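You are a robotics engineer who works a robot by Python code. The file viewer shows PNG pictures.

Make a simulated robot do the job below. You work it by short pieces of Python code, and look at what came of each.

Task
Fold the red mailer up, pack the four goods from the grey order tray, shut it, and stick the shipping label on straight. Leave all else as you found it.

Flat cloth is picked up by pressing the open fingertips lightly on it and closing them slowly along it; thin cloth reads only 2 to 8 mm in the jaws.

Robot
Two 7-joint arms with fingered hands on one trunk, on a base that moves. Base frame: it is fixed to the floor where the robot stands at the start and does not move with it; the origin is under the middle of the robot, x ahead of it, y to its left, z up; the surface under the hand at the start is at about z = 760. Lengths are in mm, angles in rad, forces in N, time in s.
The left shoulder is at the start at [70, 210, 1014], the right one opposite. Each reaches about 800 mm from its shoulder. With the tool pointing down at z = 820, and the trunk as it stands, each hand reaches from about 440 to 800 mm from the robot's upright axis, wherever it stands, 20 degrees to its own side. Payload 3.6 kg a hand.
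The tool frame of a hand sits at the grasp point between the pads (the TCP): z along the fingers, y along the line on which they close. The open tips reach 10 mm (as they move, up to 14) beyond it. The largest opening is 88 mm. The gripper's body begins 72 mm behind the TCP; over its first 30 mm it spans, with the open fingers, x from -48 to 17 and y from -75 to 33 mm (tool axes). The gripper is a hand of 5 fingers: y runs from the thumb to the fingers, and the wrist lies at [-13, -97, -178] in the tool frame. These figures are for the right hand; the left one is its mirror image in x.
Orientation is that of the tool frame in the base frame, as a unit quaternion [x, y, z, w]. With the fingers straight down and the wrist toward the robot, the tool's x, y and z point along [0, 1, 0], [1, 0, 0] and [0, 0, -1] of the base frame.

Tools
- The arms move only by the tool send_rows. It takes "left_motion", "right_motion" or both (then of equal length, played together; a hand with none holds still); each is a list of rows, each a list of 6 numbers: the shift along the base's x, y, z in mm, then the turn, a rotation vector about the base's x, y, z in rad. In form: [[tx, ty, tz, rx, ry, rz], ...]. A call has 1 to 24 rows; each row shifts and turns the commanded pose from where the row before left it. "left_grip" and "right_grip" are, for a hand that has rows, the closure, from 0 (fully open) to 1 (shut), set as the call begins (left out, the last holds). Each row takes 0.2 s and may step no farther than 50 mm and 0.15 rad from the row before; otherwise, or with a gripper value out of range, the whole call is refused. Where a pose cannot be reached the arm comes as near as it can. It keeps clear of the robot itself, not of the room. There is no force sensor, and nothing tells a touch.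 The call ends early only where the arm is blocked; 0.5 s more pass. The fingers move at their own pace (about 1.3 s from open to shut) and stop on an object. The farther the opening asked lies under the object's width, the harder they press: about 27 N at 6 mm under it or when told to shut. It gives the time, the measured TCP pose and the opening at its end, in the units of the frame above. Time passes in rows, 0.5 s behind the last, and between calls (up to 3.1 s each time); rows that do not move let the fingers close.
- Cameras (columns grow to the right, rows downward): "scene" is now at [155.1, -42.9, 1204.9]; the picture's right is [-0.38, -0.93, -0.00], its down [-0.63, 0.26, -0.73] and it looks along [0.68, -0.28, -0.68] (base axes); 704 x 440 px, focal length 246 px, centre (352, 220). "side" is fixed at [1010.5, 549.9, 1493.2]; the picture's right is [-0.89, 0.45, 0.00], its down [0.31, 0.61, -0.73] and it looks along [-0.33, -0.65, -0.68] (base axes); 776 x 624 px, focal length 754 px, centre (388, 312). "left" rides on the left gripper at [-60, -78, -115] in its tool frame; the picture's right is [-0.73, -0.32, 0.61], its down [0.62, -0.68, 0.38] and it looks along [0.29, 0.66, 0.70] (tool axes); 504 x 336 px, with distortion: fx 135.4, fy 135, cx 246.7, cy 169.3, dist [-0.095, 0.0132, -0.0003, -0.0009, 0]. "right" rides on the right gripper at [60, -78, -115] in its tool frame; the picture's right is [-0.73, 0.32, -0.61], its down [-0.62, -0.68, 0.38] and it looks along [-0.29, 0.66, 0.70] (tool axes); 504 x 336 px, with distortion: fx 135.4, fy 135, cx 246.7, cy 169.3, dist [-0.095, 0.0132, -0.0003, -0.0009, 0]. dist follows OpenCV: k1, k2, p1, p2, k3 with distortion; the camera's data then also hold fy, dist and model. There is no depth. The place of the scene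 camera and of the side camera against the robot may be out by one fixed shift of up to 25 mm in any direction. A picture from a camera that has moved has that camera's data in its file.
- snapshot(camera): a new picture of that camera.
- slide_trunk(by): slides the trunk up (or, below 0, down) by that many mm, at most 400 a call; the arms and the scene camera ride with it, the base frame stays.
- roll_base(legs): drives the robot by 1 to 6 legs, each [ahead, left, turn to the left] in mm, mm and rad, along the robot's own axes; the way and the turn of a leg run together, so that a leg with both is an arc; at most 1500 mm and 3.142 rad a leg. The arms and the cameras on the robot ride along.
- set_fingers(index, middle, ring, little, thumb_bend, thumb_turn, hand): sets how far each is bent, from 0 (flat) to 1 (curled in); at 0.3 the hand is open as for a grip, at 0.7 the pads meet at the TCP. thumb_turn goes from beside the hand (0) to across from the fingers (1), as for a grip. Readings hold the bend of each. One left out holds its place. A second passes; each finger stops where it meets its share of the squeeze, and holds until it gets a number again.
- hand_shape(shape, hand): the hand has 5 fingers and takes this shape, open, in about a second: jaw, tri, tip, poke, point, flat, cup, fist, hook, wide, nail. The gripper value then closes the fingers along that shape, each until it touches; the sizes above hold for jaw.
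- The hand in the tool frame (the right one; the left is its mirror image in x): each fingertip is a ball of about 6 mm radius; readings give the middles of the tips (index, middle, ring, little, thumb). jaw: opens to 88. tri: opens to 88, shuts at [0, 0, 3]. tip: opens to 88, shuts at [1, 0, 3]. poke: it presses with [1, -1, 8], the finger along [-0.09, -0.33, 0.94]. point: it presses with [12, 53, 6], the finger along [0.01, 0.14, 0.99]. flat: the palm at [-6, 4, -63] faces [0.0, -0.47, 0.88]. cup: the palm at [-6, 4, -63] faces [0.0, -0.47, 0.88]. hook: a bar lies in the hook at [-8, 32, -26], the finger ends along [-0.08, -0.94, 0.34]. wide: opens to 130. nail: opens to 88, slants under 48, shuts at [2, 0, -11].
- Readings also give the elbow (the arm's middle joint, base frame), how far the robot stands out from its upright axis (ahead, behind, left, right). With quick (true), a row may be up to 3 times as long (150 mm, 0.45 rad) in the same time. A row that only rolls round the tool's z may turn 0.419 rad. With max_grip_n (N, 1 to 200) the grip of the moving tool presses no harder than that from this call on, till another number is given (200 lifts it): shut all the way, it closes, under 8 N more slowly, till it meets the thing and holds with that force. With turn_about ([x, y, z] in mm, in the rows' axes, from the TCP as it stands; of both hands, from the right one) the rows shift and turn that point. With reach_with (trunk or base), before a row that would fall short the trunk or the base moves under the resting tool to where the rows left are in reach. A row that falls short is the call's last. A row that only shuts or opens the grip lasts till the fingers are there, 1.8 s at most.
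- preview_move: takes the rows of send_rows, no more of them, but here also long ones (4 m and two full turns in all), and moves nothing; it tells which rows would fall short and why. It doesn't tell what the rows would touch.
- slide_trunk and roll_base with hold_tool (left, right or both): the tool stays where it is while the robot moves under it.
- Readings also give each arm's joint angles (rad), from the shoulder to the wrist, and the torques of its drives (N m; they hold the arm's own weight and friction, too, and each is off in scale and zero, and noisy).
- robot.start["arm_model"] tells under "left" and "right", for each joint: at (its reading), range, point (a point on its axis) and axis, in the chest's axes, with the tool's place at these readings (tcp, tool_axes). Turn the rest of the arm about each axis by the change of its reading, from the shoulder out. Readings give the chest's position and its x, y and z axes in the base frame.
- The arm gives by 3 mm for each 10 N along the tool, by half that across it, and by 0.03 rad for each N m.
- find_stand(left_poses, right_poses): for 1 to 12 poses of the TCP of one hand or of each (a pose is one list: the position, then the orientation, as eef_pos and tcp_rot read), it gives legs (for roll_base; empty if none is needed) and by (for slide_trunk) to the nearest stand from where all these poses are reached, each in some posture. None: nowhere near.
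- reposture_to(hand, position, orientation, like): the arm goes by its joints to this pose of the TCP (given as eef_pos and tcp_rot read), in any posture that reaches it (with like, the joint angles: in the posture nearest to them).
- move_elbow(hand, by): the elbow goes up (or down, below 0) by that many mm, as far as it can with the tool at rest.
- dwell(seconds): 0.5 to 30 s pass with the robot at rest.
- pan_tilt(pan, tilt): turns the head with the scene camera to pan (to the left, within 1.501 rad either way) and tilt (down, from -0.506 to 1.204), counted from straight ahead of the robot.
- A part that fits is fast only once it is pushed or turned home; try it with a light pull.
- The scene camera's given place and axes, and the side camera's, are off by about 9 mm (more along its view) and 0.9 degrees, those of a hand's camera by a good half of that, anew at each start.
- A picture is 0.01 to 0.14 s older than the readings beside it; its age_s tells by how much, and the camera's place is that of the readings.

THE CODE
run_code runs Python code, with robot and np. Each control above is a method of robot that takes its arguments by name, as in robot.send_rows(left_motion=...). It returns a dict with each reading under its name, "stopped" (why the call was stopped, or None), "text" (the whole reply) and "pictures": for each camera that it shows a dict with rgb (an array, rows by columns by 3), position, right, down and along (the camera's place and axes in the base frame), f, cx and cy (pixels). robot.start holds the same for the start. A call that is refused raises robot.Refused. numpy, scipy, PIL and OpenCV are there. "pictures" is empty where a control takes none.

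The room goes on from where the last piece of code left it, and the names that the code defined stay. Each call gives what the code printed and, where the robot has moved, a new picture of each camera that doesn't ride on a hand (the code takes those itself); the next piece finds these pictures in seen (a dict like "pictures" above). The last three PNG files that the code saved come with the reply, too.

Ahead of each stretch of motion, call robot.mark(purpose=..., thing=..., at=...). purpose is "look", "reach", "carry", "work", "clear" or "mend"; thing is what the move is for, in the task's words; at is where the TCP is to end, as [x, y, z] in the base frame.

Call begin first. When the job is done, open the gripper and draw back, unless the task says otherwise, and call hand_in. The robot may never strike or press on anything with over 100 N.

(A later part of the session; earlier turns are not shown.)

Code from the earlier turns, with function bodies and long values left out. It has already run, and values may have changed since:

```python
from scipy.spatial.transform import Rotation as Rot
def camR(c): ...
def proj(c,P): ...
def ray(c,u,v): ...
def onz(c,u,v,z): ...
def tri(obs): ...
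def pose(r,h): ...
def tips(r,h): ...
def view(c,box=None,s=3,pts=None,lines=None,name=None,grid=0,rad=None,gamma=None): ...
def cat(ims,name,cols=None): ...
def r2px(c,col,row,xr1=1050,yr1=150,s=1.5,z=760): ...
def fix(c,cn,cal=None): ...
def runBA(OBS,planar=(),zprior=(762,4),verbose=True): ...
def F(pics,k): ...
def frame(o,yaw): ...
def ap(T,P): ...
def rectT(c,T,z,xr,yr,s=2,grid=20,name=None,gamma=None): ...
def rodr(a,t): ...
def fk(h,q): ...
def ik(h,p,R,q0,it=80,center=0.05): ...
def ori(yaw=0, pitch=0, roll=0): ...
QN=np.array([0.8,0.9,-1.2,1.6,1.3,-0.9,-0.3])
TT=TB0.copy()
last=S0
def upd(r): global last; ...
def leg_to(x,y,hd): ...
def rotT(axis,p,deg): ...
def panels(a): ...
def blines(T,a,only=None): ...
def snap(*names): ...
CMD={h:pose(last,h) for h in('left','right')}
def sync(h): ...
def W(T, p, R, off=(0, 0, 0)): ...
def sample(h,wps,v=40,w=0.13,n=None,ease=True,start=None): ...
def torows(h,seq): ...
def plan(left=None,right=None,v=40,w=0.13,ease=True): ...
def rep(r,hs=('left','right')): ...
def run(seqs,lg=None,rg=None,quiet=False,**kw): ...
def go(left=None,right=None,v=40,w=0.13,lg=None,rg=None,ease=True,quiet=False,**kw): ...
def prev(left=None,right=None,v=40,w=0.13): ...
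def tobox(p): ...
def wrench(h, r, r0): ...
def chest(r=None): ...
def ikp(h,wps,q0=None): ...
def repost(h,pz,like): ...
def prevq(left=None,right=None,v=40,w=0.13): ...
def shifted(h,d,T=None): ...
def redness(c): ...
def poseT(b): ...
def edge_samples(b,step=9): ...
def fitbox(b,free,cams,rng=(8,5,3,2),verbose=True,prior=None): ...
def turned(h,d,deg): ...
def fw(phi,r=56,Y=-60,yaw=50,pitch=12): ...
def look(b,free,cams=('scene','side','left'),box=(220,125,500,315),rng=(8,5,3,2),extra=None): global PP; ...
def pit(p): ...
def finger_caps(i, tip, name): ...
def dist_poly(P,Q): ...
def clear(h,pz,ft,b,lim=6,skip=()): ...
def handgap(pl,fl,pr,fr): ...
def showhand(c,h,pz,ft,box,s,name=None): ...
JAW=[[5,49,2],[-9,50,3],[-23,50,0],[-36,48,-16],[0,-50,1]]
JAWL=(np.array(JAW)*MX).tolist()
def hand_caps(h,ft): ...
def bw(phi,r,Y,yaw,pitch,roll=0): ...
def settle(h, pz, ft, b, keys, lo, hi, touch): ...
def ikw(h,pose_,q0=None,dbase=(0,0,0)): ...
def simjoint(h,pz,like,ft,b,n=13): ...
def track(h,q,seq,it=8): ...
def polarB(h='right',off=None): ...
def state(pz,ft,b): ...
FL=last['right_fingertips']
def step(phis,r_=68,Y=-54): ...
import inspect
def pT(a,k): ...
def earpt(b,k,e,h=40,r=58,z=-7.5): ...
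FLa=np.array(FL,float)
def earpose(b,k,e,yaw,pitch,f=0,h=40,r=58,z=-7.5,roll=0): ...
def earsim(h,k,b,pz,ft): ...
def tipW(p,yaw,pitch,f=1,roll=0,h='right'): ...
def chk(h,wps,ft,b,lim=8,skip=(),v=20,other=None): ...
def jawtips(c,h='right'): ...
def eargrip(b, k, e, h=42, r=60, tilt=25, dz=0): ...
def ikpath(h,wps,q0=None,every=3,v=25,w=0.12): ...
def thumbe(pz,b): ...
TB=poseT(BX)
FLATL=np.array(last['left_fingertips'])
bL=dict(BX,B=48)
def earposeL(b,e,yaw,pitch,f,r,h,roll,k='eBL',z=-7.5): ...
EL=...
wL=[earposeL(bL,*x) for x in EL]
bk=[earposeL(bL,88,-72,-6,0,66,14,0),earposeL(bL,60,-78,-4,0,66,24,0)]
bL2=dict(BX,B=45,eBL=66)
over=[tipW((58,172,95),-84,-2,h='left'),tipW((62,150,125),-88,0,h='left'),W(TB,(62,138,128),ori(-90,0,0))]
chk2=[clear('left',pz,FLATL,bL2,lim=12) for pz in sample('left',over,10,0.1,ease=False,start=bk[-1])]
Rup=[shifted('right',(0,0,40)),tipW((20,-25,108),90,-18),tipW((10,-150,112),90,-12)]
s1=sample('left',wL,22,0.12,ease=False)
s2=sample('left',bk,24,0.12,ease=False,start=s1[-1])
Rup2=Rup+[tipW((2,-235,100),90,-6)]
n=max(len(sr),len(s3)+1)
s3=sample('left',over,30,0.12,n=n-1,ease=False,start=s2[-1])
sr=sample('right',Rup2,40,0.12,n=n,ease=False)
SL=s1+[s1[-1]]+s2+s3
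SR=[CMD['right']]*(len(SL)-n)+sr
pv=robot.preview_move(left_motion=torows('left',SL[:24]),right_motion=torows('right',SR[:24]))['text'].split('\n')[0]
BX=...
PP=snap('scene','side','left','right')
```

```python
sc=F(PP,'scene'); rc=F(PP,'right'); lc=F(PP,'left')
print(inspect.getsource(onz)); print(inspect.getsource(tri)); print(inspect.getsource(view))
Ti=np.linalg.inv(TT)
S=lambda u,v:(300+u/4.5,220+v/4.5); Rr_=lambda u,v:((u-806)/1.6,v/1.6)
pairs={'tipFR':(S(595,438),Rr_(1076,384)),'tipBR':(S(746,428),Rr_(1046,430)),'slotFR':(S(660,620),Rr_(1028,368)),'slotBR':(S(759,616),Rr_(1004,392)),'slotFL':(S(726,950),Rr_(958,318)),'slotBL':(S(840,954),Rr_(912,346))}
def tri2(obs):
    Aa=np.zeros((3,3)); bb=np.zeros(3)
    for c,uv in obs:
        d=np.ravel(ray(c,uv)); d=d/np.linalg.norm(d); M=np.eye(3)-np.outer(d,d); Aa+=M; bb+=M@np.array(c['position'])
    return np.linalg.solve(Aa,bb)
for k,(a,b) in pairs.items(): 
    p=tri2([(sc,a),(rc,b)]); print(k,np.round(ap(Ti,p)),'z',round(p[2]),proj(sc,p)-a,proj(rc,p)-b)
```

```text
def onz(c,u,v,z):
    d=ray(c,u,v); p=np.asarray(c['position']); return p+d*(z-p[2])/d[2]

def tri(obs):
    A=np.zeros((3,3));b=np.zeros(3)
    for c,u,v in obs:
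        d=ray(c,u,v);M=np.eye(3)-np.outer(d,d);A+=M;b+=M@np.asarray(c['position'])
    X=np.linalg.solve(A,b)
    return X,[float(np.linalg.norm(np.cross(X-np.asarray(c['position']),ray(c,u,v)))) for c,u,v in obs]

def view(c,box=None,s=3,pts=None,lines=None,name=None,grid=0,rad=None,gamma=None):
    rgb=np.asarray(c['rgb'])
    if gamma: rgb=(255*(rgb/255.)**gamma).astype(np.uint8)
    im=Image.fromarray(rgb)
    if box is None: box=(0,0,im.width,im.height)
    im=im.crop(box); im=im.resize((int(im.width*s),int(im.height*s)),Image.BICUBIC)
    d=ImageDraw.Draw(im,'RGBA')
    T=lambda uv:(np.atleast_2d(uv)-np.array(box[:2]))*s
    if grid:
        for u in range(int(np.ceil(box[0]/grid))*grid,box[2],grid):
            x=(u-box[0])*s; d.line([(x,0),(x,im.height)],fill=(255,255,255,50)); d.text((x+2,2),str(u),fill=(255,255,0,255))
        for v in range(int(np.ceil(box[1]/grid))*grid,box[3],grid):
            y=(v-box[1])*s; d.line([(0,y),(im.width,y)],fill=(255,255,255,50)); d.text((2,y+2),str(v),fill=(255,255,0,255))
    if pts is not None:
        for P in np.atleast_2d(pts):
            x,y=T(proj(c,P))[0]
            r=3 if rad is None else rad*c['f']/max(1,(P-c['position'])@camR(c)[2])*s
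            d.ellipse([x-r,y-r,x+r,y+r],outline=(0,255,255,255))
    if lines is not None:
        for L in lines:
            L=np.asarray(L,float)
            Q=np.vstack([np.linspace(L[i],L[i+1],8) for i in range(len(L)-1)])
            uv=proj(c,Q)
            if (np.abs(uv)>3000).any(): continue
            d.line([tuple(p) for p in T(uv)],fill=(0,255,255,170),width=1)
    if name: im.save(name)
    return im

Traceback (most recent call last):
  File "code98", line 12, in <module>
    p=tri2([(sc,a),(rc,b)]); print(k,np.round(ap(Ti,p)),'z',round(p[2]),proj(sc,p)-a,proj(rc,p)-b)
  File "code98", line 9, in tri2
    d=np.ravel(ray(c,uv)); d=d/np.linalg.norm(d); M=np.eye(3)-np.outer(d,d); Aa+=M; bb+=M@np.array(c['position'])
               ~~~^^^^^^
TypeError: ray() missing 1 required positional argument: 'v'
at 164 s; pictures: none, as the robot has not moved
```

```python
mod={'tipFR':(-76,-288),'tipBR':(76,-288),'slotFR':(-43.5,-119.7),'slotBR':(43.5,-119.7),'slotFL':(-43.5,119.7),'slotBL':(43.5,119.7)}
P3={}
for k,(a,b) in pairs.items(): 
    p,e=tri([(sc,*a),(rc,*b)]); P3[k]=ap(Ti,p); print(k,np.round(P3[k]),'z',round(p[2]),np.round(e,1))
ks=[k for k in P3 if k.startswith('slot')]; c=np.mean([P3[k] for k in ks],0); ey=(P3['slotFL']+P3['slotBL']-P3['slotFR']-P3['slotBR'])
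BF=dict(BX,x=c[0],y=c[1],z=c[2],yaw=np.degrees(np.arctan2(ey[1],ey[0]))+90-360,rx=180,ry=0,B=45,lid=-35,F=77,eBL=66,oR=3,oL=3,iR=0,iL=0,dR=0,dL=0,tuck=-3)
print(BF)
BF=fitbox(BF,['x','y','z','yaw','rx','ry','B','lid','tuck','oR','oL','dR','dL','F'],[sc,rc],rng=(8,5,3,2))
L=blines(poseT(BF),BF)
view(sc,(400,290,580,440),6.5,lines=L,name='a.png',gamma=.7)
view(rc,(0,150,190,336),6,lines=L,name='b.png',gamma=.7)
view(lc,(270,90,370,170),10,lines=L,name='c.png',gamma=.7)
```

```text
tipFR [ -37. -583. -700.] z 60 [2.6 2.6]
tipBR [ -32. -734. -673.] z 87 [1.5 1.5]
slotFR [-199. -624. -732.] z 28 [1.2 1.2]
slotBR [-202. -706. -687.] z 73 [1.5 1.5]
slotFL [-448. -613. -687.] z 73 [3.3 3.3]
slotBL [-457. -715. -680.] z 81 [15.7 15.7]
{'x': np.float64(-326.52474989961996), 'y': np.float64(-664.2830864661653), 'yaw': np.float64(-90.28137564370746), 'z': np.float64(-696.5181453807331), 'rx': 180, 'ry': 0, 'oR': 3, 'iR': 0, 'F': 77, 'eFL': -7.048723919149229, 'eFR': 72.76960543222833, 'eBR': 73.31214790582024, 'B': 45, 'lid': -35, 'dR': 0, 'tuck': -3, 'eBL': 66, 'dL': 0, 'oL': 3, 'iL': 0}
n [144, 142] med 0.28 {'x': (-321.8, 1.5), 'y': (-659.3, 1.6), 'z': (-685.4, 5.3), 'yaw': (-89.5, 0.2), 'rx': (177.9, 0.8), 'ry': (-16.5, 2.2), 'B': (41.0, 3.6), 'lid': (-5.0, 4.7), 'tuck': (8.5, 4.4), 'oR': (0.5, 2.6), 'oL': (-1.0, 2.4), 'dR': (17.5, 3.2), 'dL': (5.9, 15.1), 'F': (71.8, 2.6)}
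at 164 s; pictures: a.png, b.png, c.png
```

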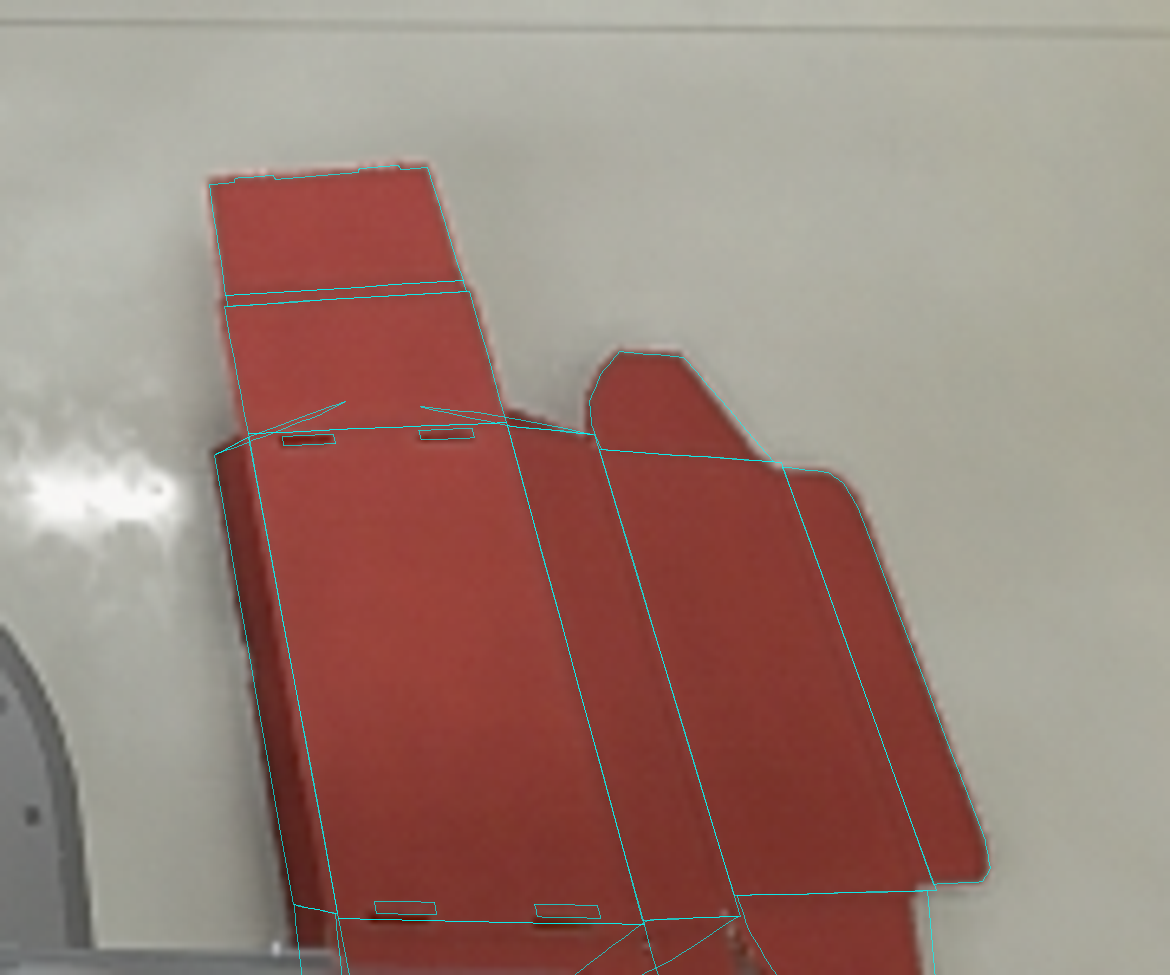

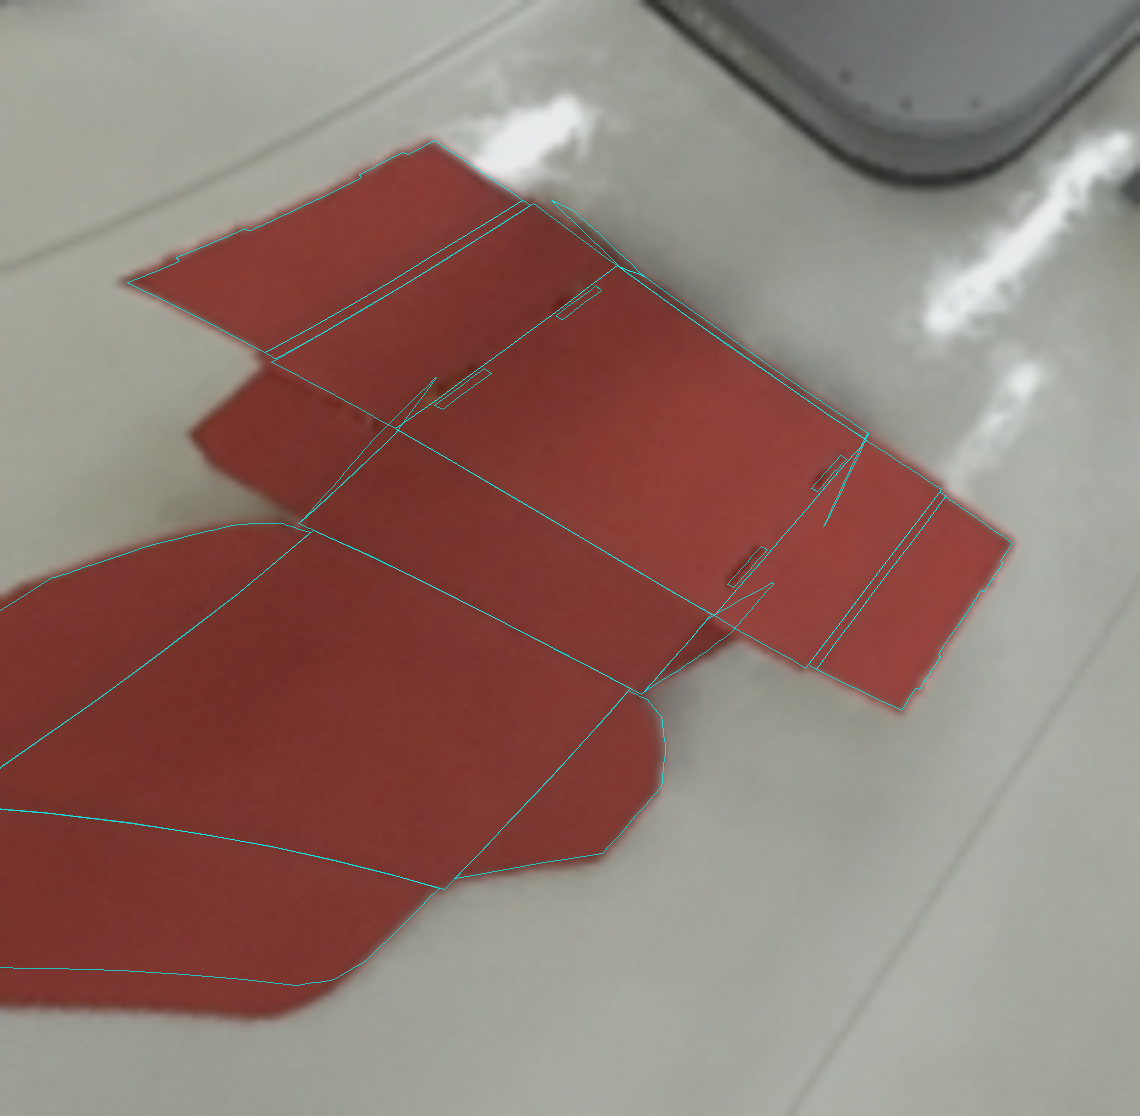

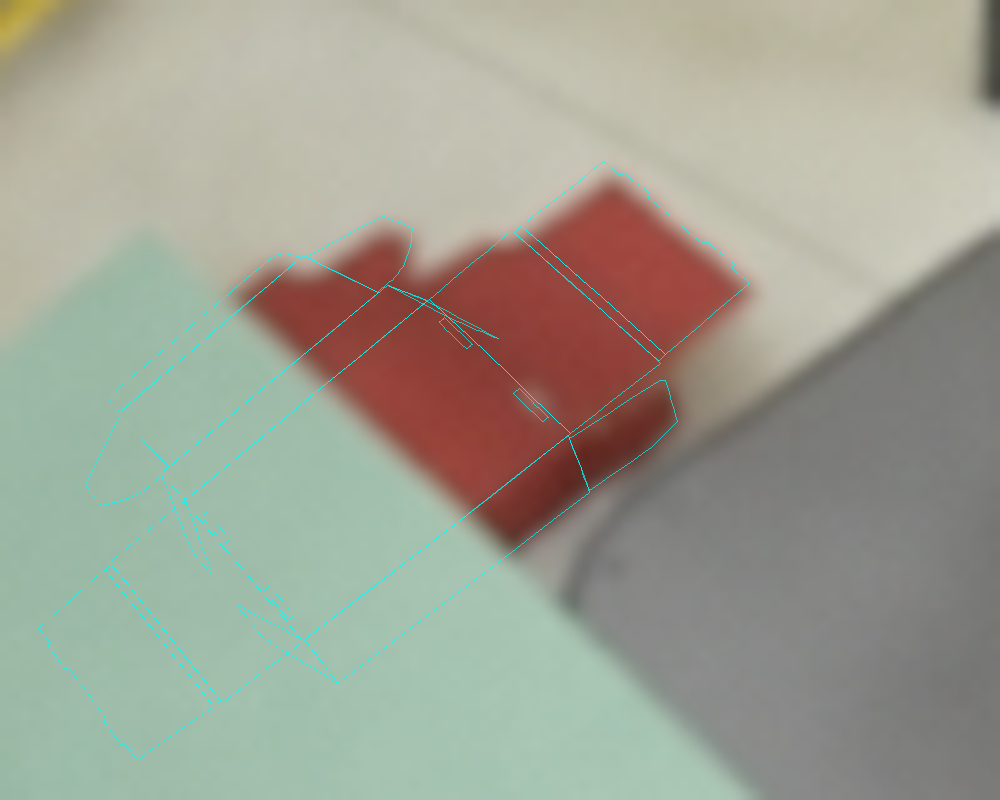

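```python
BF.update(eBL=5,iR=0,iL=0)
BF=fitbox(BF,['x','y','z','yaw','rx','ry','B','lid','tuck','oR','oL','iR','iL','dR','dL','F','eBL','eFL','eBR'],[sc,rc,lc],rng=(8,5,3,2))
L=blines(poseT(BF),BF)
view(rc,(0,150,190,336),6,lines=L,name='b.png',gamma=.7)
for k,Q in panels(BF).items():
    if k[:4]!='slot': Qw=ap(poseT(BF),Q); print(k,'z min/max',np.round([Qw[:,2].min(),Qw[:,2].max()]))
print(np.round(ap(Ti,ap(poseT(BF),panels(BF)['iR'][[0,1,10,11]]))))
# floor map in bench axes
def floormap(c,name=None):
    return rectT(c,TT,-760.2,(-1500,600),(-1600,500),s=0.4,grid=200,name=name,gamma=.8)
cat([floormap(rc),floormap(lc)],'a.png'); floormap(sc,'c.png')
```

```text
n [133, 155, 78] med 0.32 {'x': (-324.7, 1.6), 'y': (-659.8, 1.4), 'z': (-689.4, 5.7), 'yaw': (-89.8, 0.2), 'rx': (179.3, 0.7), 'ry': (-12.9, 2.8), 'B': (38.8, 3.5), 'lid': (-4.9, 3.4), 'tuck': (-1.0, 4.3), 'oR': (-1.0, 5.7), 'oL': (2.6, 8.1), 'iR': (-2.7, 12.3), 'iL': (-7.9, 18.3), 'dR': (13.1, 3.4), 'dL': (14.3, 5.8), 'F': (75.8, 2.8), 'eBL': (-0.4, 3.1), 'eFL': (-0.3, 2.0), 'eBR': (67.0, 3.0)}
base z min/max [51. 91.]
F z min/max [-27.  54.]
B z min/max [53. 91.]
lid z min/max [-4. 56.]
tuck z min/max [-28.  -2.]
eFL z min/max [-22.  52.]
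eBL z min/max [57. 90.]
dL z min/max [-6. 55.]
oL z min/max [52. 91.]
sL z min/max [52. 87.]
iL z min/max [52. 94.]
eFR z min/max [-25.  48.]
eBR z min/max [-4. 86.]
dR z min/max [-9. 52.]
oR z min/max [51. 88.]
sR z min/max [52. 87.]
iR z min/max [52. 91.]
[[-113. -582. -708.]
 [ -37. -584. -703.]
 [ -37. -732. -669.]
 [-112. -736. -673.]]
at 164 s; pictures: b.png, a.png, c.png
```

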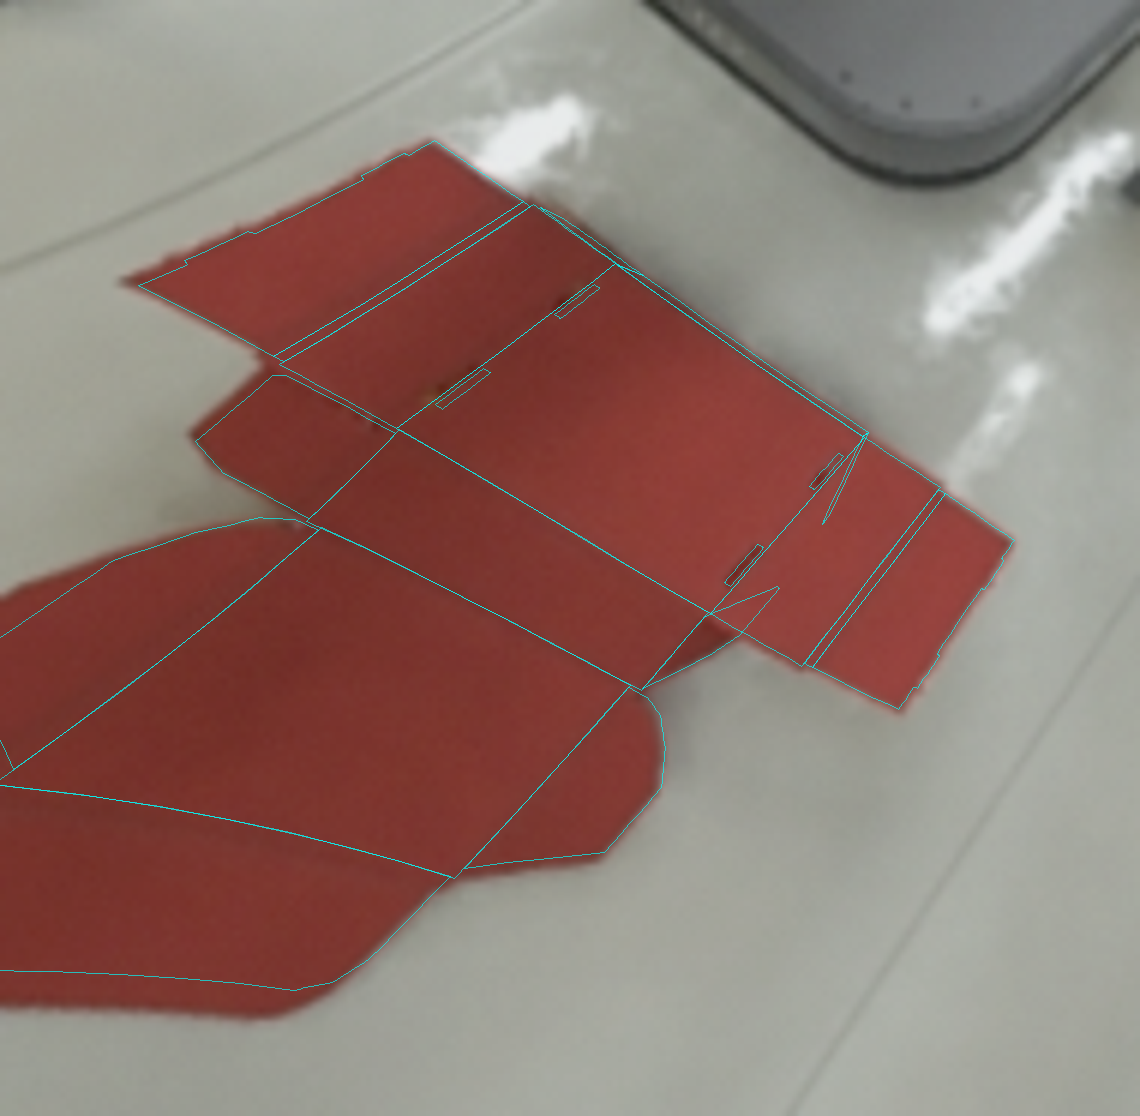

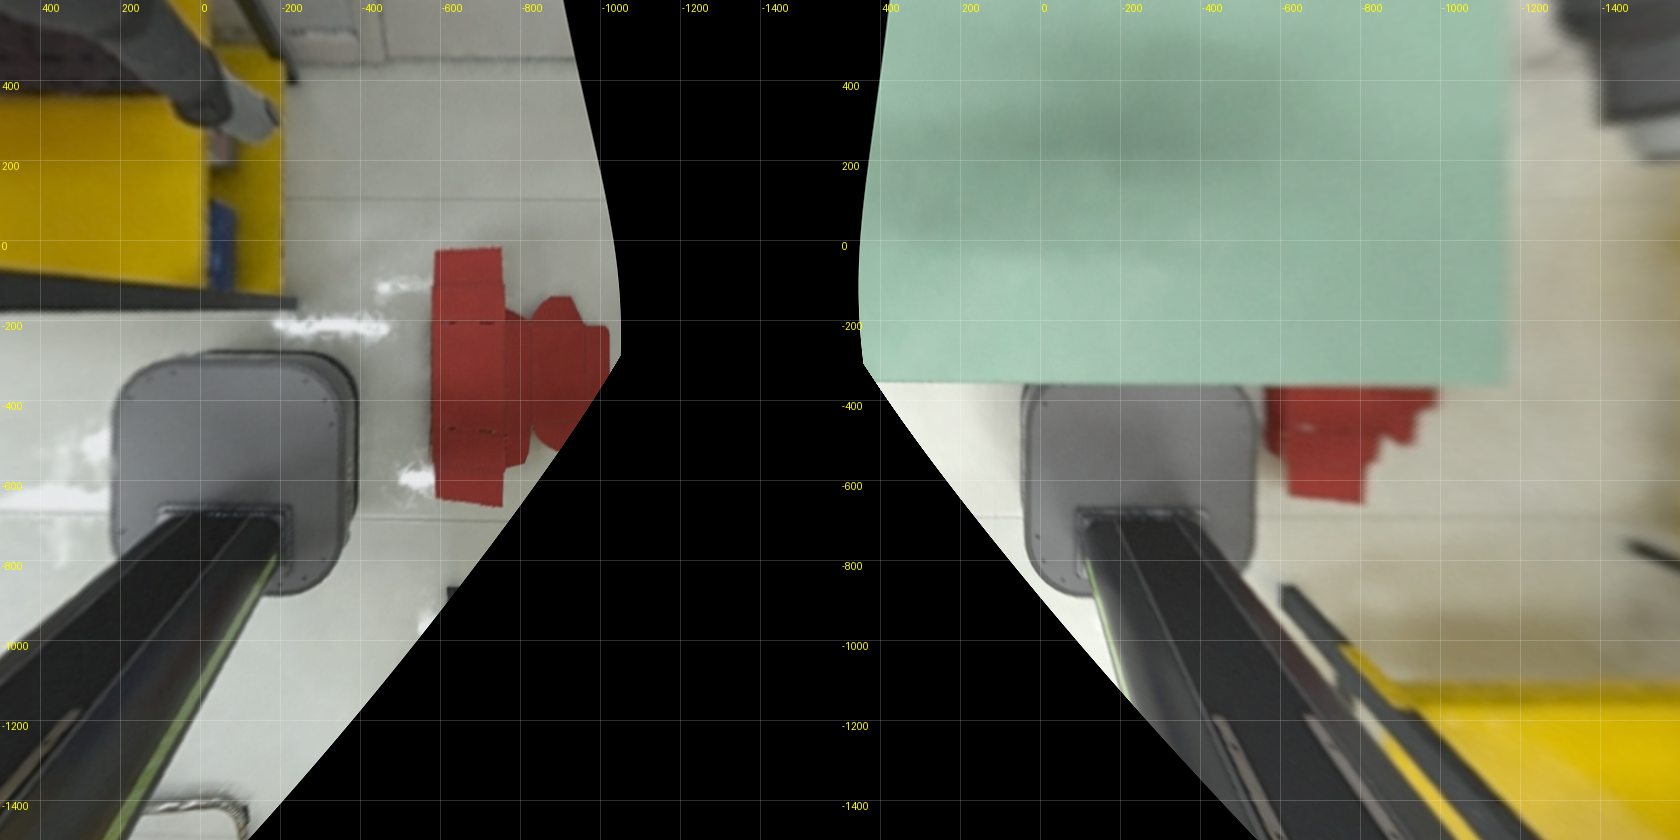

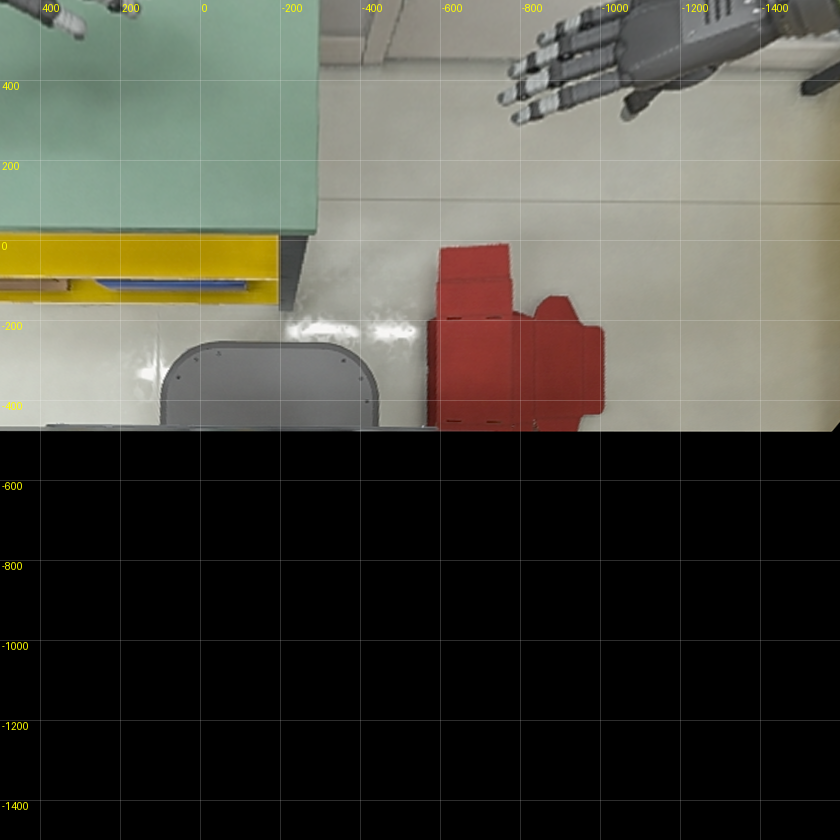

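```python
p,R,pts,axs=fk('right',np.array(last['right_joint angles'])); print(np.round(pts)); print(np.linalg.norm(pts[3]-pts[1]),np.linalg.norm(pts[5]-pts[3]))
HT=-0.1497
def stand(x,y,hd,zc):
    # chest frame for a stand given in bench axes (deg), chest height zc
    p=ap(TT,(x,y,0)); return frame((p[0],p[1],zc),HT+np.radians(hd))
def iks(h,pz,C,q0):
    Ci=np.linalg.inv(C); q,ep,er,mg,pts=ik(h,ap(Ci,pz[0]),Ci[:3,:3]@pz[1],q0); return q,ep,er,mg,ap(Ti,ap(C,pts))
def best(h,pz,C,seeds):
    o=[iks(h,pz,C,s) for s in seeds]; o.sort(key=lambda t:t[1]+100*t[2]-t[3]); return o[0]
SEEDS=[QN,[1.4,.6,-1.6,1.8,1.5,-1.1,-.3],[1.4,.6,-2.,1.2,.5,-1.2,1.5],[.3,.5,-.3,1.2,2,-1,-1]]
BF2=dict(BF,x=BF['x']-2,y=BF['y']+10,z=BF['z']+25); TF=poseT(BF2)
def wallgrip(T,b,X=40,dep=26,diag=30,lean=0,k='iR'):
    # pinch on the end of an inner wall, thumb on the outer face; lean>0 tips the wrist to the outer side
    Tw=T@pT(b,k); d=np.radians(diag); z=np.array([np.sin(d),np.cos(d),0]); y=np.array([0,0,1.]); R=np.c_[np.cross(y,z),y,z]
    R=R@Rot.from_euler('x',-lean,degrees=True).as_matrix()
    return W(Tw,(X,-288+dep,0),R)
for diag in(0,30,45):
  for lean in(25,40):
    g=wallgrip(TF,BF2,diag=diag,lean=lean)
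    for st in[(-492,-180,0,520),(-480,-290,0,560),(-480,-290,0,640),(-520,-280,-15,560)]:
        q,ep,er,mg,pts=best('right',g,stand(*st),SEEDS)
        print(diag,lean,st,f'ep{ep:3.0f} er{er:.2f} mg{mg:.2f}',q,'elb',np.round(pts[3]+[0,0,760]),'wr',np.round(pts[5]+[0,0,760]))
```

```text
[[  68. -141.    0.]
 [  68. -209.    0.]
 [  81. -300.   -2.]
 [ 138. -509.  -14.]
 [ 230. -480.  -32.]
 [ 390. -368.  -63.]
 [ 389. -340. -110.]]
308.1115369780775 292.6847361555113
0 25 (-492, -180, 0, 520) ep  0 er0.00 mg0.00 [ 1.17  0.66 -1.94  0.42  1.7  -1.41 -0.15] elb [-190. -557.  410.] wr [  47. -662.  274.]
0 25 (-480, -290, 0, 560) ep  0 er0.00 mg0.05 [ 1.17  0.7  -1.95  0.89  1.62 -1.36  0.29] elb [-184. -676.  454.] wr [  47. -662.  274.]
0 25 (-480, -290, 0, 640) ep  9 er0.00 mg0.03 [ 0.89  0.3  -1.45  0.07  1.29 -1.3  -0.1 ] elb [-176. -563.  453.] wr [  39. -659.  278.]
0 25 (-520, -280, -15, 560) ep 27 er0.10 mg0.00 [ 1.1   0.04 -1.58  0.03  1.27 -1.39 -0.13] elb [-239. -553.  422.] wr [   5. -649.  291.]
0 40 (-492, -180, 0, 520) ep  0 er0.00 mg0.19 [ 1.17  1.01 -1.73  1.04  1.41 -1.23  0.14] elb [-253. -634.  443.] wr [  -1. -657.  296.]
0 40 (-480, -290, 0, 560) ep  0 er0.00 mg0.20 [ 1.13  0.93 -1.79  1.29  1.31 -1.21  0.51] elb [-228. -728.  467.] wr [  -1. -657.  296.]
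0 40 (-480, -290, 0, 640) ep  0 er0.00 mg0.30 [ 0.89  0.75 -1.61  0.95  1.24 -1.11  0.38] elb [-222. -686.  486.] wr [  -1. -657.  296.]
0 40 (-520, -280, -15, 560) ep  0 er0.00 mg0.14 [ 1.14  0.28 -1.69  0.51  1.34 -1.28  0.1 ] elb [-259. -626.  431.] wr [  -1. -657.  296.]
30 25 (-492, -180, 0, 520) ep  0 er0.00 mg0.04 [ 1.22  0.76 -1.96  0.83  1.39 -1.38 -0.26] elb [-202. -582.  427.] wr [  37. -601.  259.]
30 25 (-480, -290, 0, 560) ep  0 er0.00 mg0.04 [ 1.21  0.64 -2.06  1.02  1.43 -1.37  0.06] elb [-172. -662.  456.] wr [  37. -601.  259.]
30 25 (-480, -290, 0, 640) ep  0 er0.00 mg0.11 [ 0.88  0.37 -1.67  0.41  1.19 -1.3  -0.21] elb [-184. -583.  451.] wr [  37. -601.  259.]
30 25 (-520, -280, -15, 560) ep 21 er0.06 mg0.00 [ 1.1   0.09 -1.79  0.33  1.2  -1.41 -0.32] elb [-246. -570.  416.] wr [   8. -597.  272.]
30 40 (-492, -180, 0, 520) ep  0 er0.00 mg0.18 [ 1.18  1.   -1.76  1.16  1.26 -1.23 -0.19] elb [-252. -633.  443.] wr [  -5. -619.  287.]
30 40 (-480, -290, 0, 560) ep  0 er0.00 mg0.17 [ 1.16  0.87 -1.86  1.34  1.2  -1.24  0.15] elb [-215. -717.  466.] wr [  -5. -619.  287.]
30 40 (-480, -290, 0, 640) ep  0 er0.00 mg0.27 [ 0.9   0.7  -1.67  1.01  1.1  -1.14  0.04] elb [-216. -676.  482.] wr [  -5. -619.  287.]
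30 40 (-520, -280, -15, 560) ep  0 er0.00 mg0.14 [ 1.15  0.28 -1.78  0.65  1.25 -1.27 -0.23] elb [-260. -627.  431.] wr [  -5. -619.  287.]
45 25 (-492, -180, 0, 520) ep  0 er0.00 mg0.06 [ 1.23  0.81 -1.99  1.01  1.24 -1.36 -0.32] elb [-210. -593.  433.] wr [  20. -575.  253.]
45 25 (-480, -290, 0, 560) ep  0 er0.00 mg0.04 [ 1.22  0.63 -2.1   1.13  1.31 -1.37 -0.03] elb [-171. -661.  457.] wr [  20. -575.  253.]
45 25 (-480, -290, 0, 640) ep  0 er0.00 mg0.12 [ 0.91  0.44 -1.8   0.65  1.12 -1.3  -0.23] elb [-187. -604.  457.] wr [  20. -575.  253.]
45 25 (-520, -280, -15, 560) ep 14 er0.02 mg0.00 [ 1.04 -0.09 -1.63  0.03  0.95 -1.34 -0.64] elb [-242. -514.  406.] wr [   4. -573.  260.]
45 40 (-492, -180, 0, 520) ep  0 er0.00 mg0.19 [ 1.16  1.02 -1.76  1.25  1.17 -1.23 -0.35] elb [-257. -636.  443.] wr [ -14. -602.  283.]
45 40 (-480, -290, 0, 560) ep  0 er0.00 mg0.16 [ 1.16  0.87 -1.88  1.39  1.12 -1.25 -0.01] elb [-214. -715.  465.] wr [ -14. -602.  283.]
45 40 (-480, -290, 0, 640) ep  0 er0.00 mg0.26 [ 0.9   0.7  -1.69  1.07  1.02 -1.15 -0.12] elb [-217. -676.  481.] wr [ -14. -602.  283.]
45 40 (-520, -280, -15, 560) ep  0 er0.00 mg0.15 [ 1.16  0.31 -1.82  0.77  1.19 -1.26 -0.37] elb [-263. -635.  433.] wr [ -14. -602.  283.]
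at 164 s; pictures: none, as the robot has not moved
```

```python
def wallgrip(T,b,X=35,dep=33,diag=30,lean=0,k='iR',up=0):
    Tw=T@pT(b,k); d=np.radians(diag); z=np.array([np.sin(d),np.cos(d),0]); y=np.array([0,0,1.]); R=np.c_[np.cross(y,z),y,z]
    R=Rot.from_euler('x',lean,degrees=True).as_matrix()@R
    return W(Tw,(X,-288+dep,-up),R)
ST=(-495,-245,25)
g=wallgrip(TF,BF2,lean=40,up=8); print('z axis',TT[:3,:3].T@g[1][:,2],'y axis',TT[:3,:3].T@g[1][:,1],np.round(ap(Ti,g[0])))
for zc in(600,650,703):
    q,ep,er,mg,pts=best('right',g,stand(*ST,zc),SEEDS); print(zc,f'ep{ep:3.0f} er{er:.2f} mg{mg:.2f}',q,'elb',np.round(pts[3]+[0,0,760]),'wr',np.round(pts[5]+[0,0,760]))
BT=dict(x=-22,y=-66,yaw=35); TG=poseT(BT)
def carry(T,p,pitch,diag=30):
    d=np.radians(diag); z=np.array([np.sin(d),np.cos(d),0]); y=np.array([0,0,1.]); R=np.c_[np.cross(y,z),y,z]
    return W(T,p,Rot.from_euler('x',-(90-pitch),degrees=True).as_matrix()@R)
for zc in(1200,1300,1400):
    q=QN
    for tau,pt in[(-1,35),(0,35),(25,38),(50,42),(70,46),(83,50)]:
        p=(50,255-550*np.sin(np.radians(max(tau,0))),550*np.cos(np.radians(tau))+(40 if tau<0 else 0))
        q,ep,er,mg,pts=best('right',carry(TG,p,pt),stand(*ST,zc),[q]+SEEDS[:2]); print(zc,tau,f'ep{ep:3.0f} er{er:.2f} mg{mg:.2f}',q,'elb',np.round(pts[3]),'wr',np.round(pts[5]))
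```

```text
z axis [-0.63 -0.62 -0.46] y axis [ 0.68 -0.16 -0.71] [ -72. -681. -648.]
600 ep  0 er0.00 mg0.25 [ 0.57  1.31 -1.54  1.44  0.91 -1.16  0.62] elb [-169. -643.  511.] wr [ -21. -564.  271.]
650 ep  0 er0.00 mg0.33 [ 0.49  1.16 -1.51  1.22  0.9  -1.08  0.59] elb [-165. -619.  520.] wr [ -21. -564.  271.]
703 ep  0 er0.00 mg0.43 [ 0.41  0.96 -1.43  0.91  0.9  -0.98  0.5 ] elb [-170. -583.  522.] wr [ -21. -564.  271.]
1200 -1 ep  0 er0.00 mg0.43 [ 1.77  0.03 -1.08  1.26  1.67 -0.76 -0.47] elb [ -82. -265.  516.] wr [-93. -14. 666.]
1200 0 ep  0 er0.00 mg0.47 [ 1.69  0.07 -1.12  1.36  1.6  -0.7  -0.43] elb [ -72. -273.  491.] wr [-93. -14. 626.]
1200 25 ep  0 er0.00 mg0.47 [ 1.3   0.56 -0.75  1.63  1.87 -0.94 -0.84] elb [ -42. -426.  390.] wr [  43. -207.  565.]
1200 50 ep  0 er0.00 mg0.18 [ 0.87  0.76 -0.45  1.36  2.21 -1.23 -1.48] elb [ -84. -507.  311.] wr [ 153. -365.  408.]
1200 70 ep 12 er0.05 mg0.00 [ 1.    0.83 -1.14  0.75  2.86 -1.41 -2.21] elb [ -78. -511.  328.] wr [ 195. -455.  241.]
1200 83 ep 48 er0.19 mg0.00 [ 0.84  0.74 -1.14  0.57  2.86 -1.41 -2.43] elb [ -94. -496.  287.] wr [ 161. -474.  145.]
1300 -1 ep  0 er0.00 mg0.51 [ 1.58  0.11 -1.17  1.47  1.49 -0.62 -0.39] elb [ -63. -282.  554.] wr [-93. -14. 666.]
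1300 0 ep  0 er0.00 mg0.53 [ 1.5   0.13 -1.2   1.52  1.41 -0.58 -0.38] elb [ -61. -288.  528.] wr [-93. -14. 626.]
1300 25 ep  0 er0.00 mg0.54 [ 1.04  0.58 -0.72  1.71  1.82 -0.87 -0.99] elb [ -62. -441.  424.] wr [  43. -207.  565.]
1300 50 ep  0 er0.00 mg0.17 [ 0.7   0.69 -0.43  1.26  2.19 -1.25 -1.71] elb [-105. -499.  372.] wr [ 153. -365.  408.]
1300 70 ep 28 er0.10 mg0.00 [ 0.88  0.71 -1.15  0.58  2.86 -1.41 -2.4 ] elb [ -87. -485.  391.] wr [ 171. -451.  258.]
1300 83 ep 59 er0.36 mg0.00 [ 0.77  0.45 -0.5   0.15  2.3  -1.41 -2.5 ] elb [ -98. -426.  357.] wr [ 130. -454.  175.]
1400 -1 ep  0 er0.00 mg0.55 [ 1.37  0.15 -1.24  1.56  1.32 -0.51 -0.39] elb [ -62. -294.  589.] wr [-93. -14. 666.]
1400 0 ep  0 er0.00 mg0.56 [ 1.29  0.15 -1.26  1.56  1.28 -0.47 -0.43] elb [ -67. -298.  563.] wr [-93. -14. 626.]
1400 25 ep  0 er0.00 mg0.56 [ 0.79  0.54 -0.67  1.68  1.79 -0.85 -1.21] elb [ -95. -445.  465.] wr [  43. -207.  565.]
1400 50 ep  0 er0.00 mg0.10 [ 0.64  0.58 -0.45  1.01  2.19 -1.31 -1.98] elb [-116. -474.  446.] wr [ 153. -365.  408.]
1400 70 ep 60 er0.17 mg0.00 [ 0.79  0.59 -1.16  0.39  2.86 -1.41 -2.57] elb [-100. -456.  460.] wr [ 138. -447.  290.]
1400 83 ep123 er0.36 mg0.00 [ 0.73  0.39 -0.69  0.03  2.45 -1.41 -2.64] elb [-111. -405.  440.] wr [  92. -444.  233.]
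at 164 s; pictures: none, as the robot has not moved
```

```python
def keyposes(T):
    b=dict(B=48,F=76)
    return {'R_top':('right',carry(T,(40,250,585),35,45)),'R_end':('right',carry(T,(35,-232,85),35,45)),
    'L_eB':('left',W(T,(140,180,15),ori(-72,8),FLATL[0])),'L_eF':('left',W(T,(-112,178,48),ori(-95,-10),FLATL[3])),
    'L_sc':('left',W(T,(-50,272,-20),ori(-55,8),FLATL[1])),'L_pi':('left',W(T,(0,122,25),ori(-90,0))),
    'R_pin':('right',W(T,(-30,-30,10),ori(18,0))),'R_eB':('right',W(T,(62,-123,72),ori(90,0,-12))),
    'R_sc':('right',W(T,(-15,-268,-25),ori(62,8),FLa[1])),'R_pi':('right',W(T,(0,-122,25),ori(90,0)))}
def legclear(x,y,hd):
    c,s=np.cos(np.radians(hd)),np.sin(np.radians(hd)); o=[]
    for p in[(-178,-238),(-178,-100),(-178,50),(-178,200),(-100,-238),(0,-238)]:
        d=np.array(p)-[x,y]; u=np.abs([d[0]*c+d[1]*s,-d[0]*s+d[1]*c])-[165,115]; o.append(np.linalg.norm(np.maximum(u,0))-100)
    return min(o)
for psi,st in[(25,(-475,-270,20)),(25,(-455,-320,28)),(30,(-455,-320,28)),(30,(-435,-365,34)),(35,(-435,-365,34))]:
    s_,c_=np.sin(np.radians(psi)),np.cos(np.radians(psi)); bt=dict(x=-161+81.5*c_+125*s_,y=-215+81.5*s_+125*c_,yaw=psi); out=[]
    for k,(h,pz) in keyposes(poseT(bt)).items():
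        q,ep,er,mg,pts=best(h,pz,stand(*st,1200 if k in('R_top',) else 1150 if k=='R_end' else 1080),SEEDS[:2]); out.append(f'{k}:{mg:.2f}'+('!' if ep>1 or er>.02 else '')+f'/{q[3]:.1f}')
    print(psi,np.round([bt['x'],bt['y']]),st,'gap',round(legclear(*st)),' '.join(out))
```

```text
25 [-34. -67.] (-475, -270, 20) gap 25 R_top:0.30/1.3 R_end:0.40/1.5 L_eB:0.29/1.0 L_eF:0.23/2.3 L_sc:0.33/1.9 L_pi:0.42/1.8 R_pin:0.25/2.0 R_eB:0.40/1.5 R_sc:0.56/1.6 R_pi:0.37/1.6
25 [-34. -67.] (-455, -320, 28) gap 18 R_top:0.29/1.2 R_end:0.79/1.7 L_eB:0.09/0.4 L_eF:0.29/2.1 L_sc:0.69/1.7 L_pi:0.34/1.6 R_pin:0.20/2.0 R_eB:0.46/1.6 R_sc:0.71/1.8 R_pi:0.43/1.7
30 [-28. -66.] (-455, -320, 28) gap 18 R_top:0.32/1.3 R_end:0.41/1.6 L_eB:0.22/0.8 L_eF:0.31/2.2 L_sc:0.47/1.8 L_pi:0.38/1.6 R_pin:0.25/2.0 R_eB:0.41/1.5 R_sc:0.60/1.6 R_pi:0.37/1.6
30 [-28. -66.] (-435, -365, 34) gap 19 R_top:0.29/1.2 R_end:0.82/1.7 L_eB:0.02!/0.1 L_eF:0.27/2.0 L_sc:0.68/1.6 L_pi:0.31/1.5 R_pin:0.21/2.0 R_eB:0.45/1.6 R_sc:0.73/1.8 R_pi:0.42/1.6
35 [-23. -66.] (-435, -365, 34) gap 19 R_top:0.32/1.2 R_end:0.41/1.5 L_eB:0.16/0.6 L_eF:0.32/2.1 L_sc:0.69/1.8 L_pi:0.36/1.6 R_pin:0.26/2.0 R_eB:0.40/1.4 R_sc:0.59/1.6 R_pi:0.37/1.5
at 164 s; pictures: none, as the robot has not moved
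```

```python
ST=(-478,-262,20)
for lean in(25,32,40):
  g=wallgrip(TF,BF2,lean=lean,up=6,diag=45,dep=30)
  for zc in(620,703):
    q,ep,er,mg,pts=best('right',g,stand(*ST,zc),SEEDS); print(lean,zc,f'ep{ep:3.0f} er{er:.2f} mg{mg:.2f}',q,'elb',np.round(pts[3]+[0,0,760]),'wr',np.round(pts[5]+[0,0,760]))
  N,P,Rr=hand_caps('right',JAW); Pw=g[0]+P@g[1].T; print('  low',round((Pw[:,2]-Rr).min()),clear('right',g,JAW,BF2,lim=30),'| tips',np.round(ap(np.linalg.inv(TF),g[0]+np.array(JAW)@g[1].T)).tolist())
g=wallgrip(TF,BF2,lean=32,up=6,diag=45,dep=30)
# pre-grasp pose as seen from the chest, so that turn + trunk bring it over the wall
C0=chest(); C1=stand(*ST,C0[2,3]-400)
pre=(g[0]+TT[:3,:3]@np.array([30,10,0])+[0,0,130],g[1])
def rel(pz,Cfrom,Cto): M=Cto@np.linalg.inv(Cfrom); return ap(M,pz[0]),M[:3,:3]@pz[1]
pre0=rel(pre,C1,C0); print('pre now',np.round(ap(Ti,pre0[0])),'turn',np.degrees(np.linalg.norm(Rot.from_matrix(pre0[1]@CMD['right'][1].T).as_rotvec())))
TB=TT
ikpath('right',[pre0])
Ltuck=W(C0,(285,275,-262),ori(-80,-4))
ikpath('left',[Ltuck],every=2)
N,P,Rr=hand_caps('left',FLATL); L1=rel(Ltuck,C0,C1); Pb=ap(Ti,L1[0]+P@L1[1].T); print('left max X',(Pb[:,0]+Rr).max())
Pb=ap(Ti,Ltuck[0]+P@Ltuck[1].T); print('now: left max X',(Pb[:,0]+Rr).max(),'min Z',(Pb[:,2]-Rr).min())
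print(prevq(left=[Ltuck],right=[pre0]))
p=ap(TT,(ST[0],ST[1],0)); print(leg_to(p[0],p[1],HT+np.radians(ST[2])))
```

```text
25 620 ep  0 er0.00 mg0.07 [ 0.84  0.95 -1.92  1.17  1.02 -1.34  0.39] elb [-129. -607.  480.] wr [   4. -534.  230.]
25 703 ep  0 er0.00 mg0.24 [ 0.54  0.59 -1.54  0.47  0.88 -1.18  0.12] elb [-160. -525.  472.] wr [   4. -534.  230.]
  low 59 iR:index -4 | tips [[33.0, -277.0, 35.0], [43.0, -285.0, 31.0], [51.0, -296.0, 25.0], [49.0, -313.0, 14.0], [36.0, -233.0, -54.0]]
32 620 ep  0 er0.00 mg0.08 [ 0.81  1.02 -1.87  1.29  0.88 -1.33  0.53] elb [-138. -623.  487.] wr [ -15. -532.  237.]
32 703 ep  0 er0.00 mg0.24 [ 0.54  0.72 -1.6   0.75  0.8  -1.18  0.36] elb [-160. -562.  490.] wr [ -15. -532.  237.]
  low 62 iR:index -4 | tips [[33.0, -282.0, 32.0], [43.0, -290.0, 28.0], [51.0, -300.0, 21.0], [49.0, -315.0, 7.0], [36.0, -228.0, -51.0]]
40 620 ep  0 er0.00 mg0.08 [ 0.75  1.07 -1.81  1.4   0.72 -1.33  0.68] elb [-150. -638.  491.] wr [ -37. -531.  243.]
40 703 ep  0 er0.00 mg0.24 [ 0.51  0.81 -1.59  0.93  0.64 -1.17  0.57] elb [-167. -586.  500.] wr [ -37. -531.  243.]
  low 66 iR:index -2 | tips [[33.0, -288.0, 28.0], [43.0, -295.0, 23.0], [51.0, -304.0, 14.0], [49.0, -317.0, -1.0], [36.0, -222.0, -46.0]]
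pre now [-221. -715. -120.] turn 110.61820541262122
0 [-121. -488.   81.] ep  0 mg 0.26 [ 1.15  1.45 -1.37  2.05  1.83 -1.15 -1.05] elb [-362. -689.  326.]
3 [-139. -531.   43.] ep  0 mg 0.26 [ 0.97  1.48 -1.29  2.1   1.51 -1.15 -0.7 ] elb [-374. -691.  323.]
6 [-158. -573.    5.] ep  0 mg 0.21 [ 0.92  1.46 -1.37  2.09  1.21 -1.21 -0.36] elb [-372. -690.  315.]
9 [-177. -616.  -32.] ep  0 mg 0.12 [ 0.97  1.39 -1.57  1.99  0.99 -1.29 -0.05] elb [-356. -685.  301.]
12 [-196. -658.  -70.] ep  0 mg 0.05 [ 1.04  1.28 -1.79  1.8   0.89 -1.36  0.22] elb [-328. -674.  283.]
15 [-214. -701. -107.] ep  0 mg 0.02 [ 1.03  1.12 -1.95  1.5   0.92 -1.39  0.44] elb [-293. -653.  257.]
16 [-221. -715. -120.] ep  0 mg 0.02 [ 1.    1.05 -1.98  1.36  0.96 -1.39  0.49] elb [-282. -642.  243.]
0 [-79.   4. 123.] ep  0 mg 0.36 [ 1.29  1.19 -1.39  2.07  1.86 -1.05 -0.76] elb [-279.  306.  312.]
2 [-114.   30.  112.] ep  0 mg 0.33 [ 1.16  1.33 -1.31  2.19  1.82 -1.03 -0.76] elb [-321.  323.  313.]
4 [-149.   56.  101.] ep  0 mg 0.23 [ 0.94  1.48 -1.16  2.29  1.81 -0.98 -0.79] elb [-366.  336.  324.]
6 [-184.   82.   90.] ep  0 mg 0.15 [ 0.68  1.66 -1.01  2.37  1.84 -0.87 -0.88] elb [-405.  341.  358.]
7 [-202.   95.   84.] ep  0 mg 0.12 [ 0.63  1.75 -1.03  2.4   1.87 -0.79 -0.95] elb [-422.  339.  380.]
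left max X -225.725927001481
now: left max X -139.16333206757838 min Z 87.43880261038078
16 rows: every row is in reach
[-3.6112667256885196, -83.75728604281701, 0.3573658503988659]
at 164 s; pictures: scene, side
```

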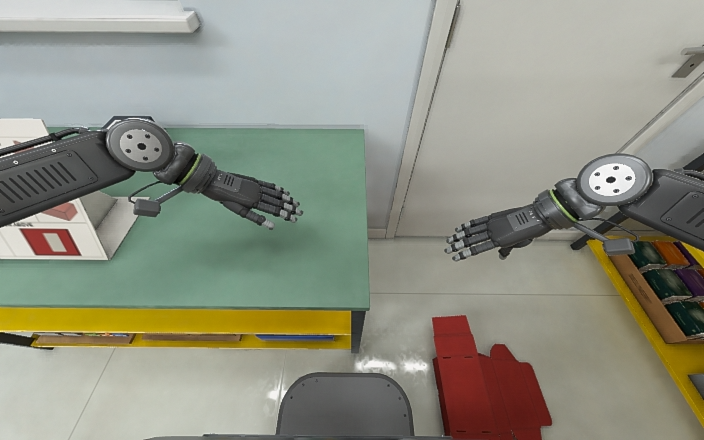

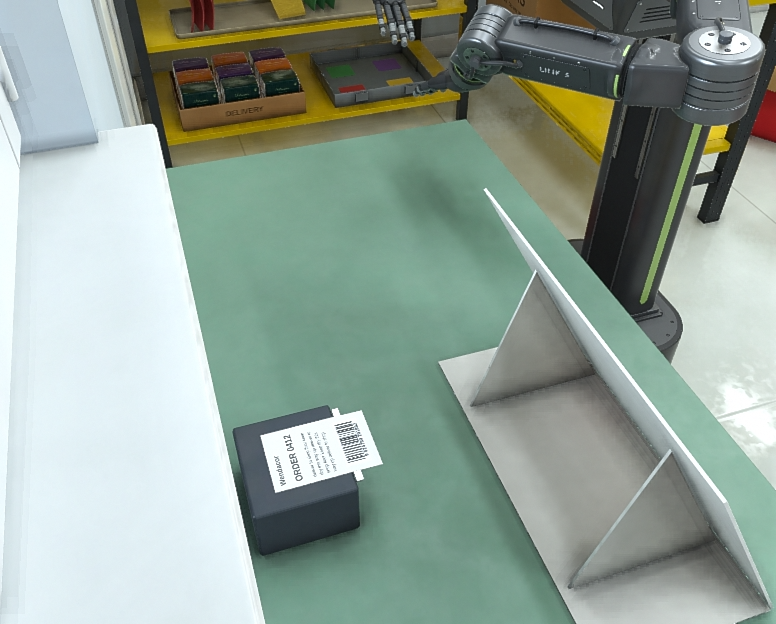

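```python
print([round(legclear(-492+14*t,-180-82*t,20*t)) for t in np.linspace(0,1,6)])
g=wallgrip(TF,BF2,lean=32,up=6,diag=38,dep=28)
pre=(g[0]+TT[:3,:3]@np.array([35,10,0])+[0,0,95],g[1]); pre0=rel(pre,C1,C0)
s=prevq(left=[Ltuck],right=[pre0],w=0.14); print(s); assert 'every row' in s
robot.mark(purpose='mend',thing='red mailer, fallen on the floor',at=[float(x) for x in g[0]])
upd(robot.hand_shape(shape='jaw',hand='right'))
go(left=[Ltuck],right=[pre0],w=0.14)
p=ap(TT,(ST[0],ST[1],0)); r=upd(robot.roll_base(legs=[leg_to(p[0],p[1],HT+np.radians(ST[2]))])); sync('left'); sync('right')
def where(r=None):
    x,y,h=(r or last)['robot x, y, heading']; p=ap(Ti,(x,y,760.2)); return np.round([p[0],p[1],np.degrees(h-HT)],1)
print(where(),r['stopped'],r['chest position'],r['trunk travel left (down, up)'])
for h,ft in(('left',FLATL),('right',JAW)):
    N,P,Rr=hand_caps(h,ft); Pb=ap(Ti,CMD[h][0]+P@CMD[h][1].T); print(h,'max X',(Pb[:,0]+Rr).max(),'max Y',(Pb[:,1]+Rr).max(),'min z',(Pb[:,2]-Rr).min()+760,'elbow',np.round(ap(Ti,r[h+'_elbow'])))
```

```text
[49, 43, 37, 32, 28, 25]
15 rows: every row is in reach
left tcp(box) [-201.62   94.49   83.69] err [-0.05 -0.43 -0.76] rot err [-0. -0. -0.] open 80.6 q [1.19, 1.735, -1.527, 2.407, 1.827, -0.894, -0.916] tau [2.78, 2.76, 5.5, 0.98, 0.48, 0.08, -0.02]
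right tcp(box) [-214.72 -718.26 -152.21] err [-0.62 -1.11  2.73] rot err [ 0.    0.01 -0.  ] open 83.6 q [0.934, 0.998, -1.922, 1.192, 1.054, -1.295, 0.45] tau [7.98, 7.01, 1.84, -1.03, -0.26, -0.35, 0.08]
[-480.7 -261.5   19.6] None [-44.8, -580.3, 1103.4] [-639.0, 301.0]
left max X -222.85969208987592 max Y 223.90022317747645 min z 847.8214167095268 elbow [-607.  245.  353.]
right max X 80.63713461649138 max Y -490.9454756008845 min z 556.2855445837858 elbow [-124. -618.  221.]
at 170 s; pictures: scene, side
```

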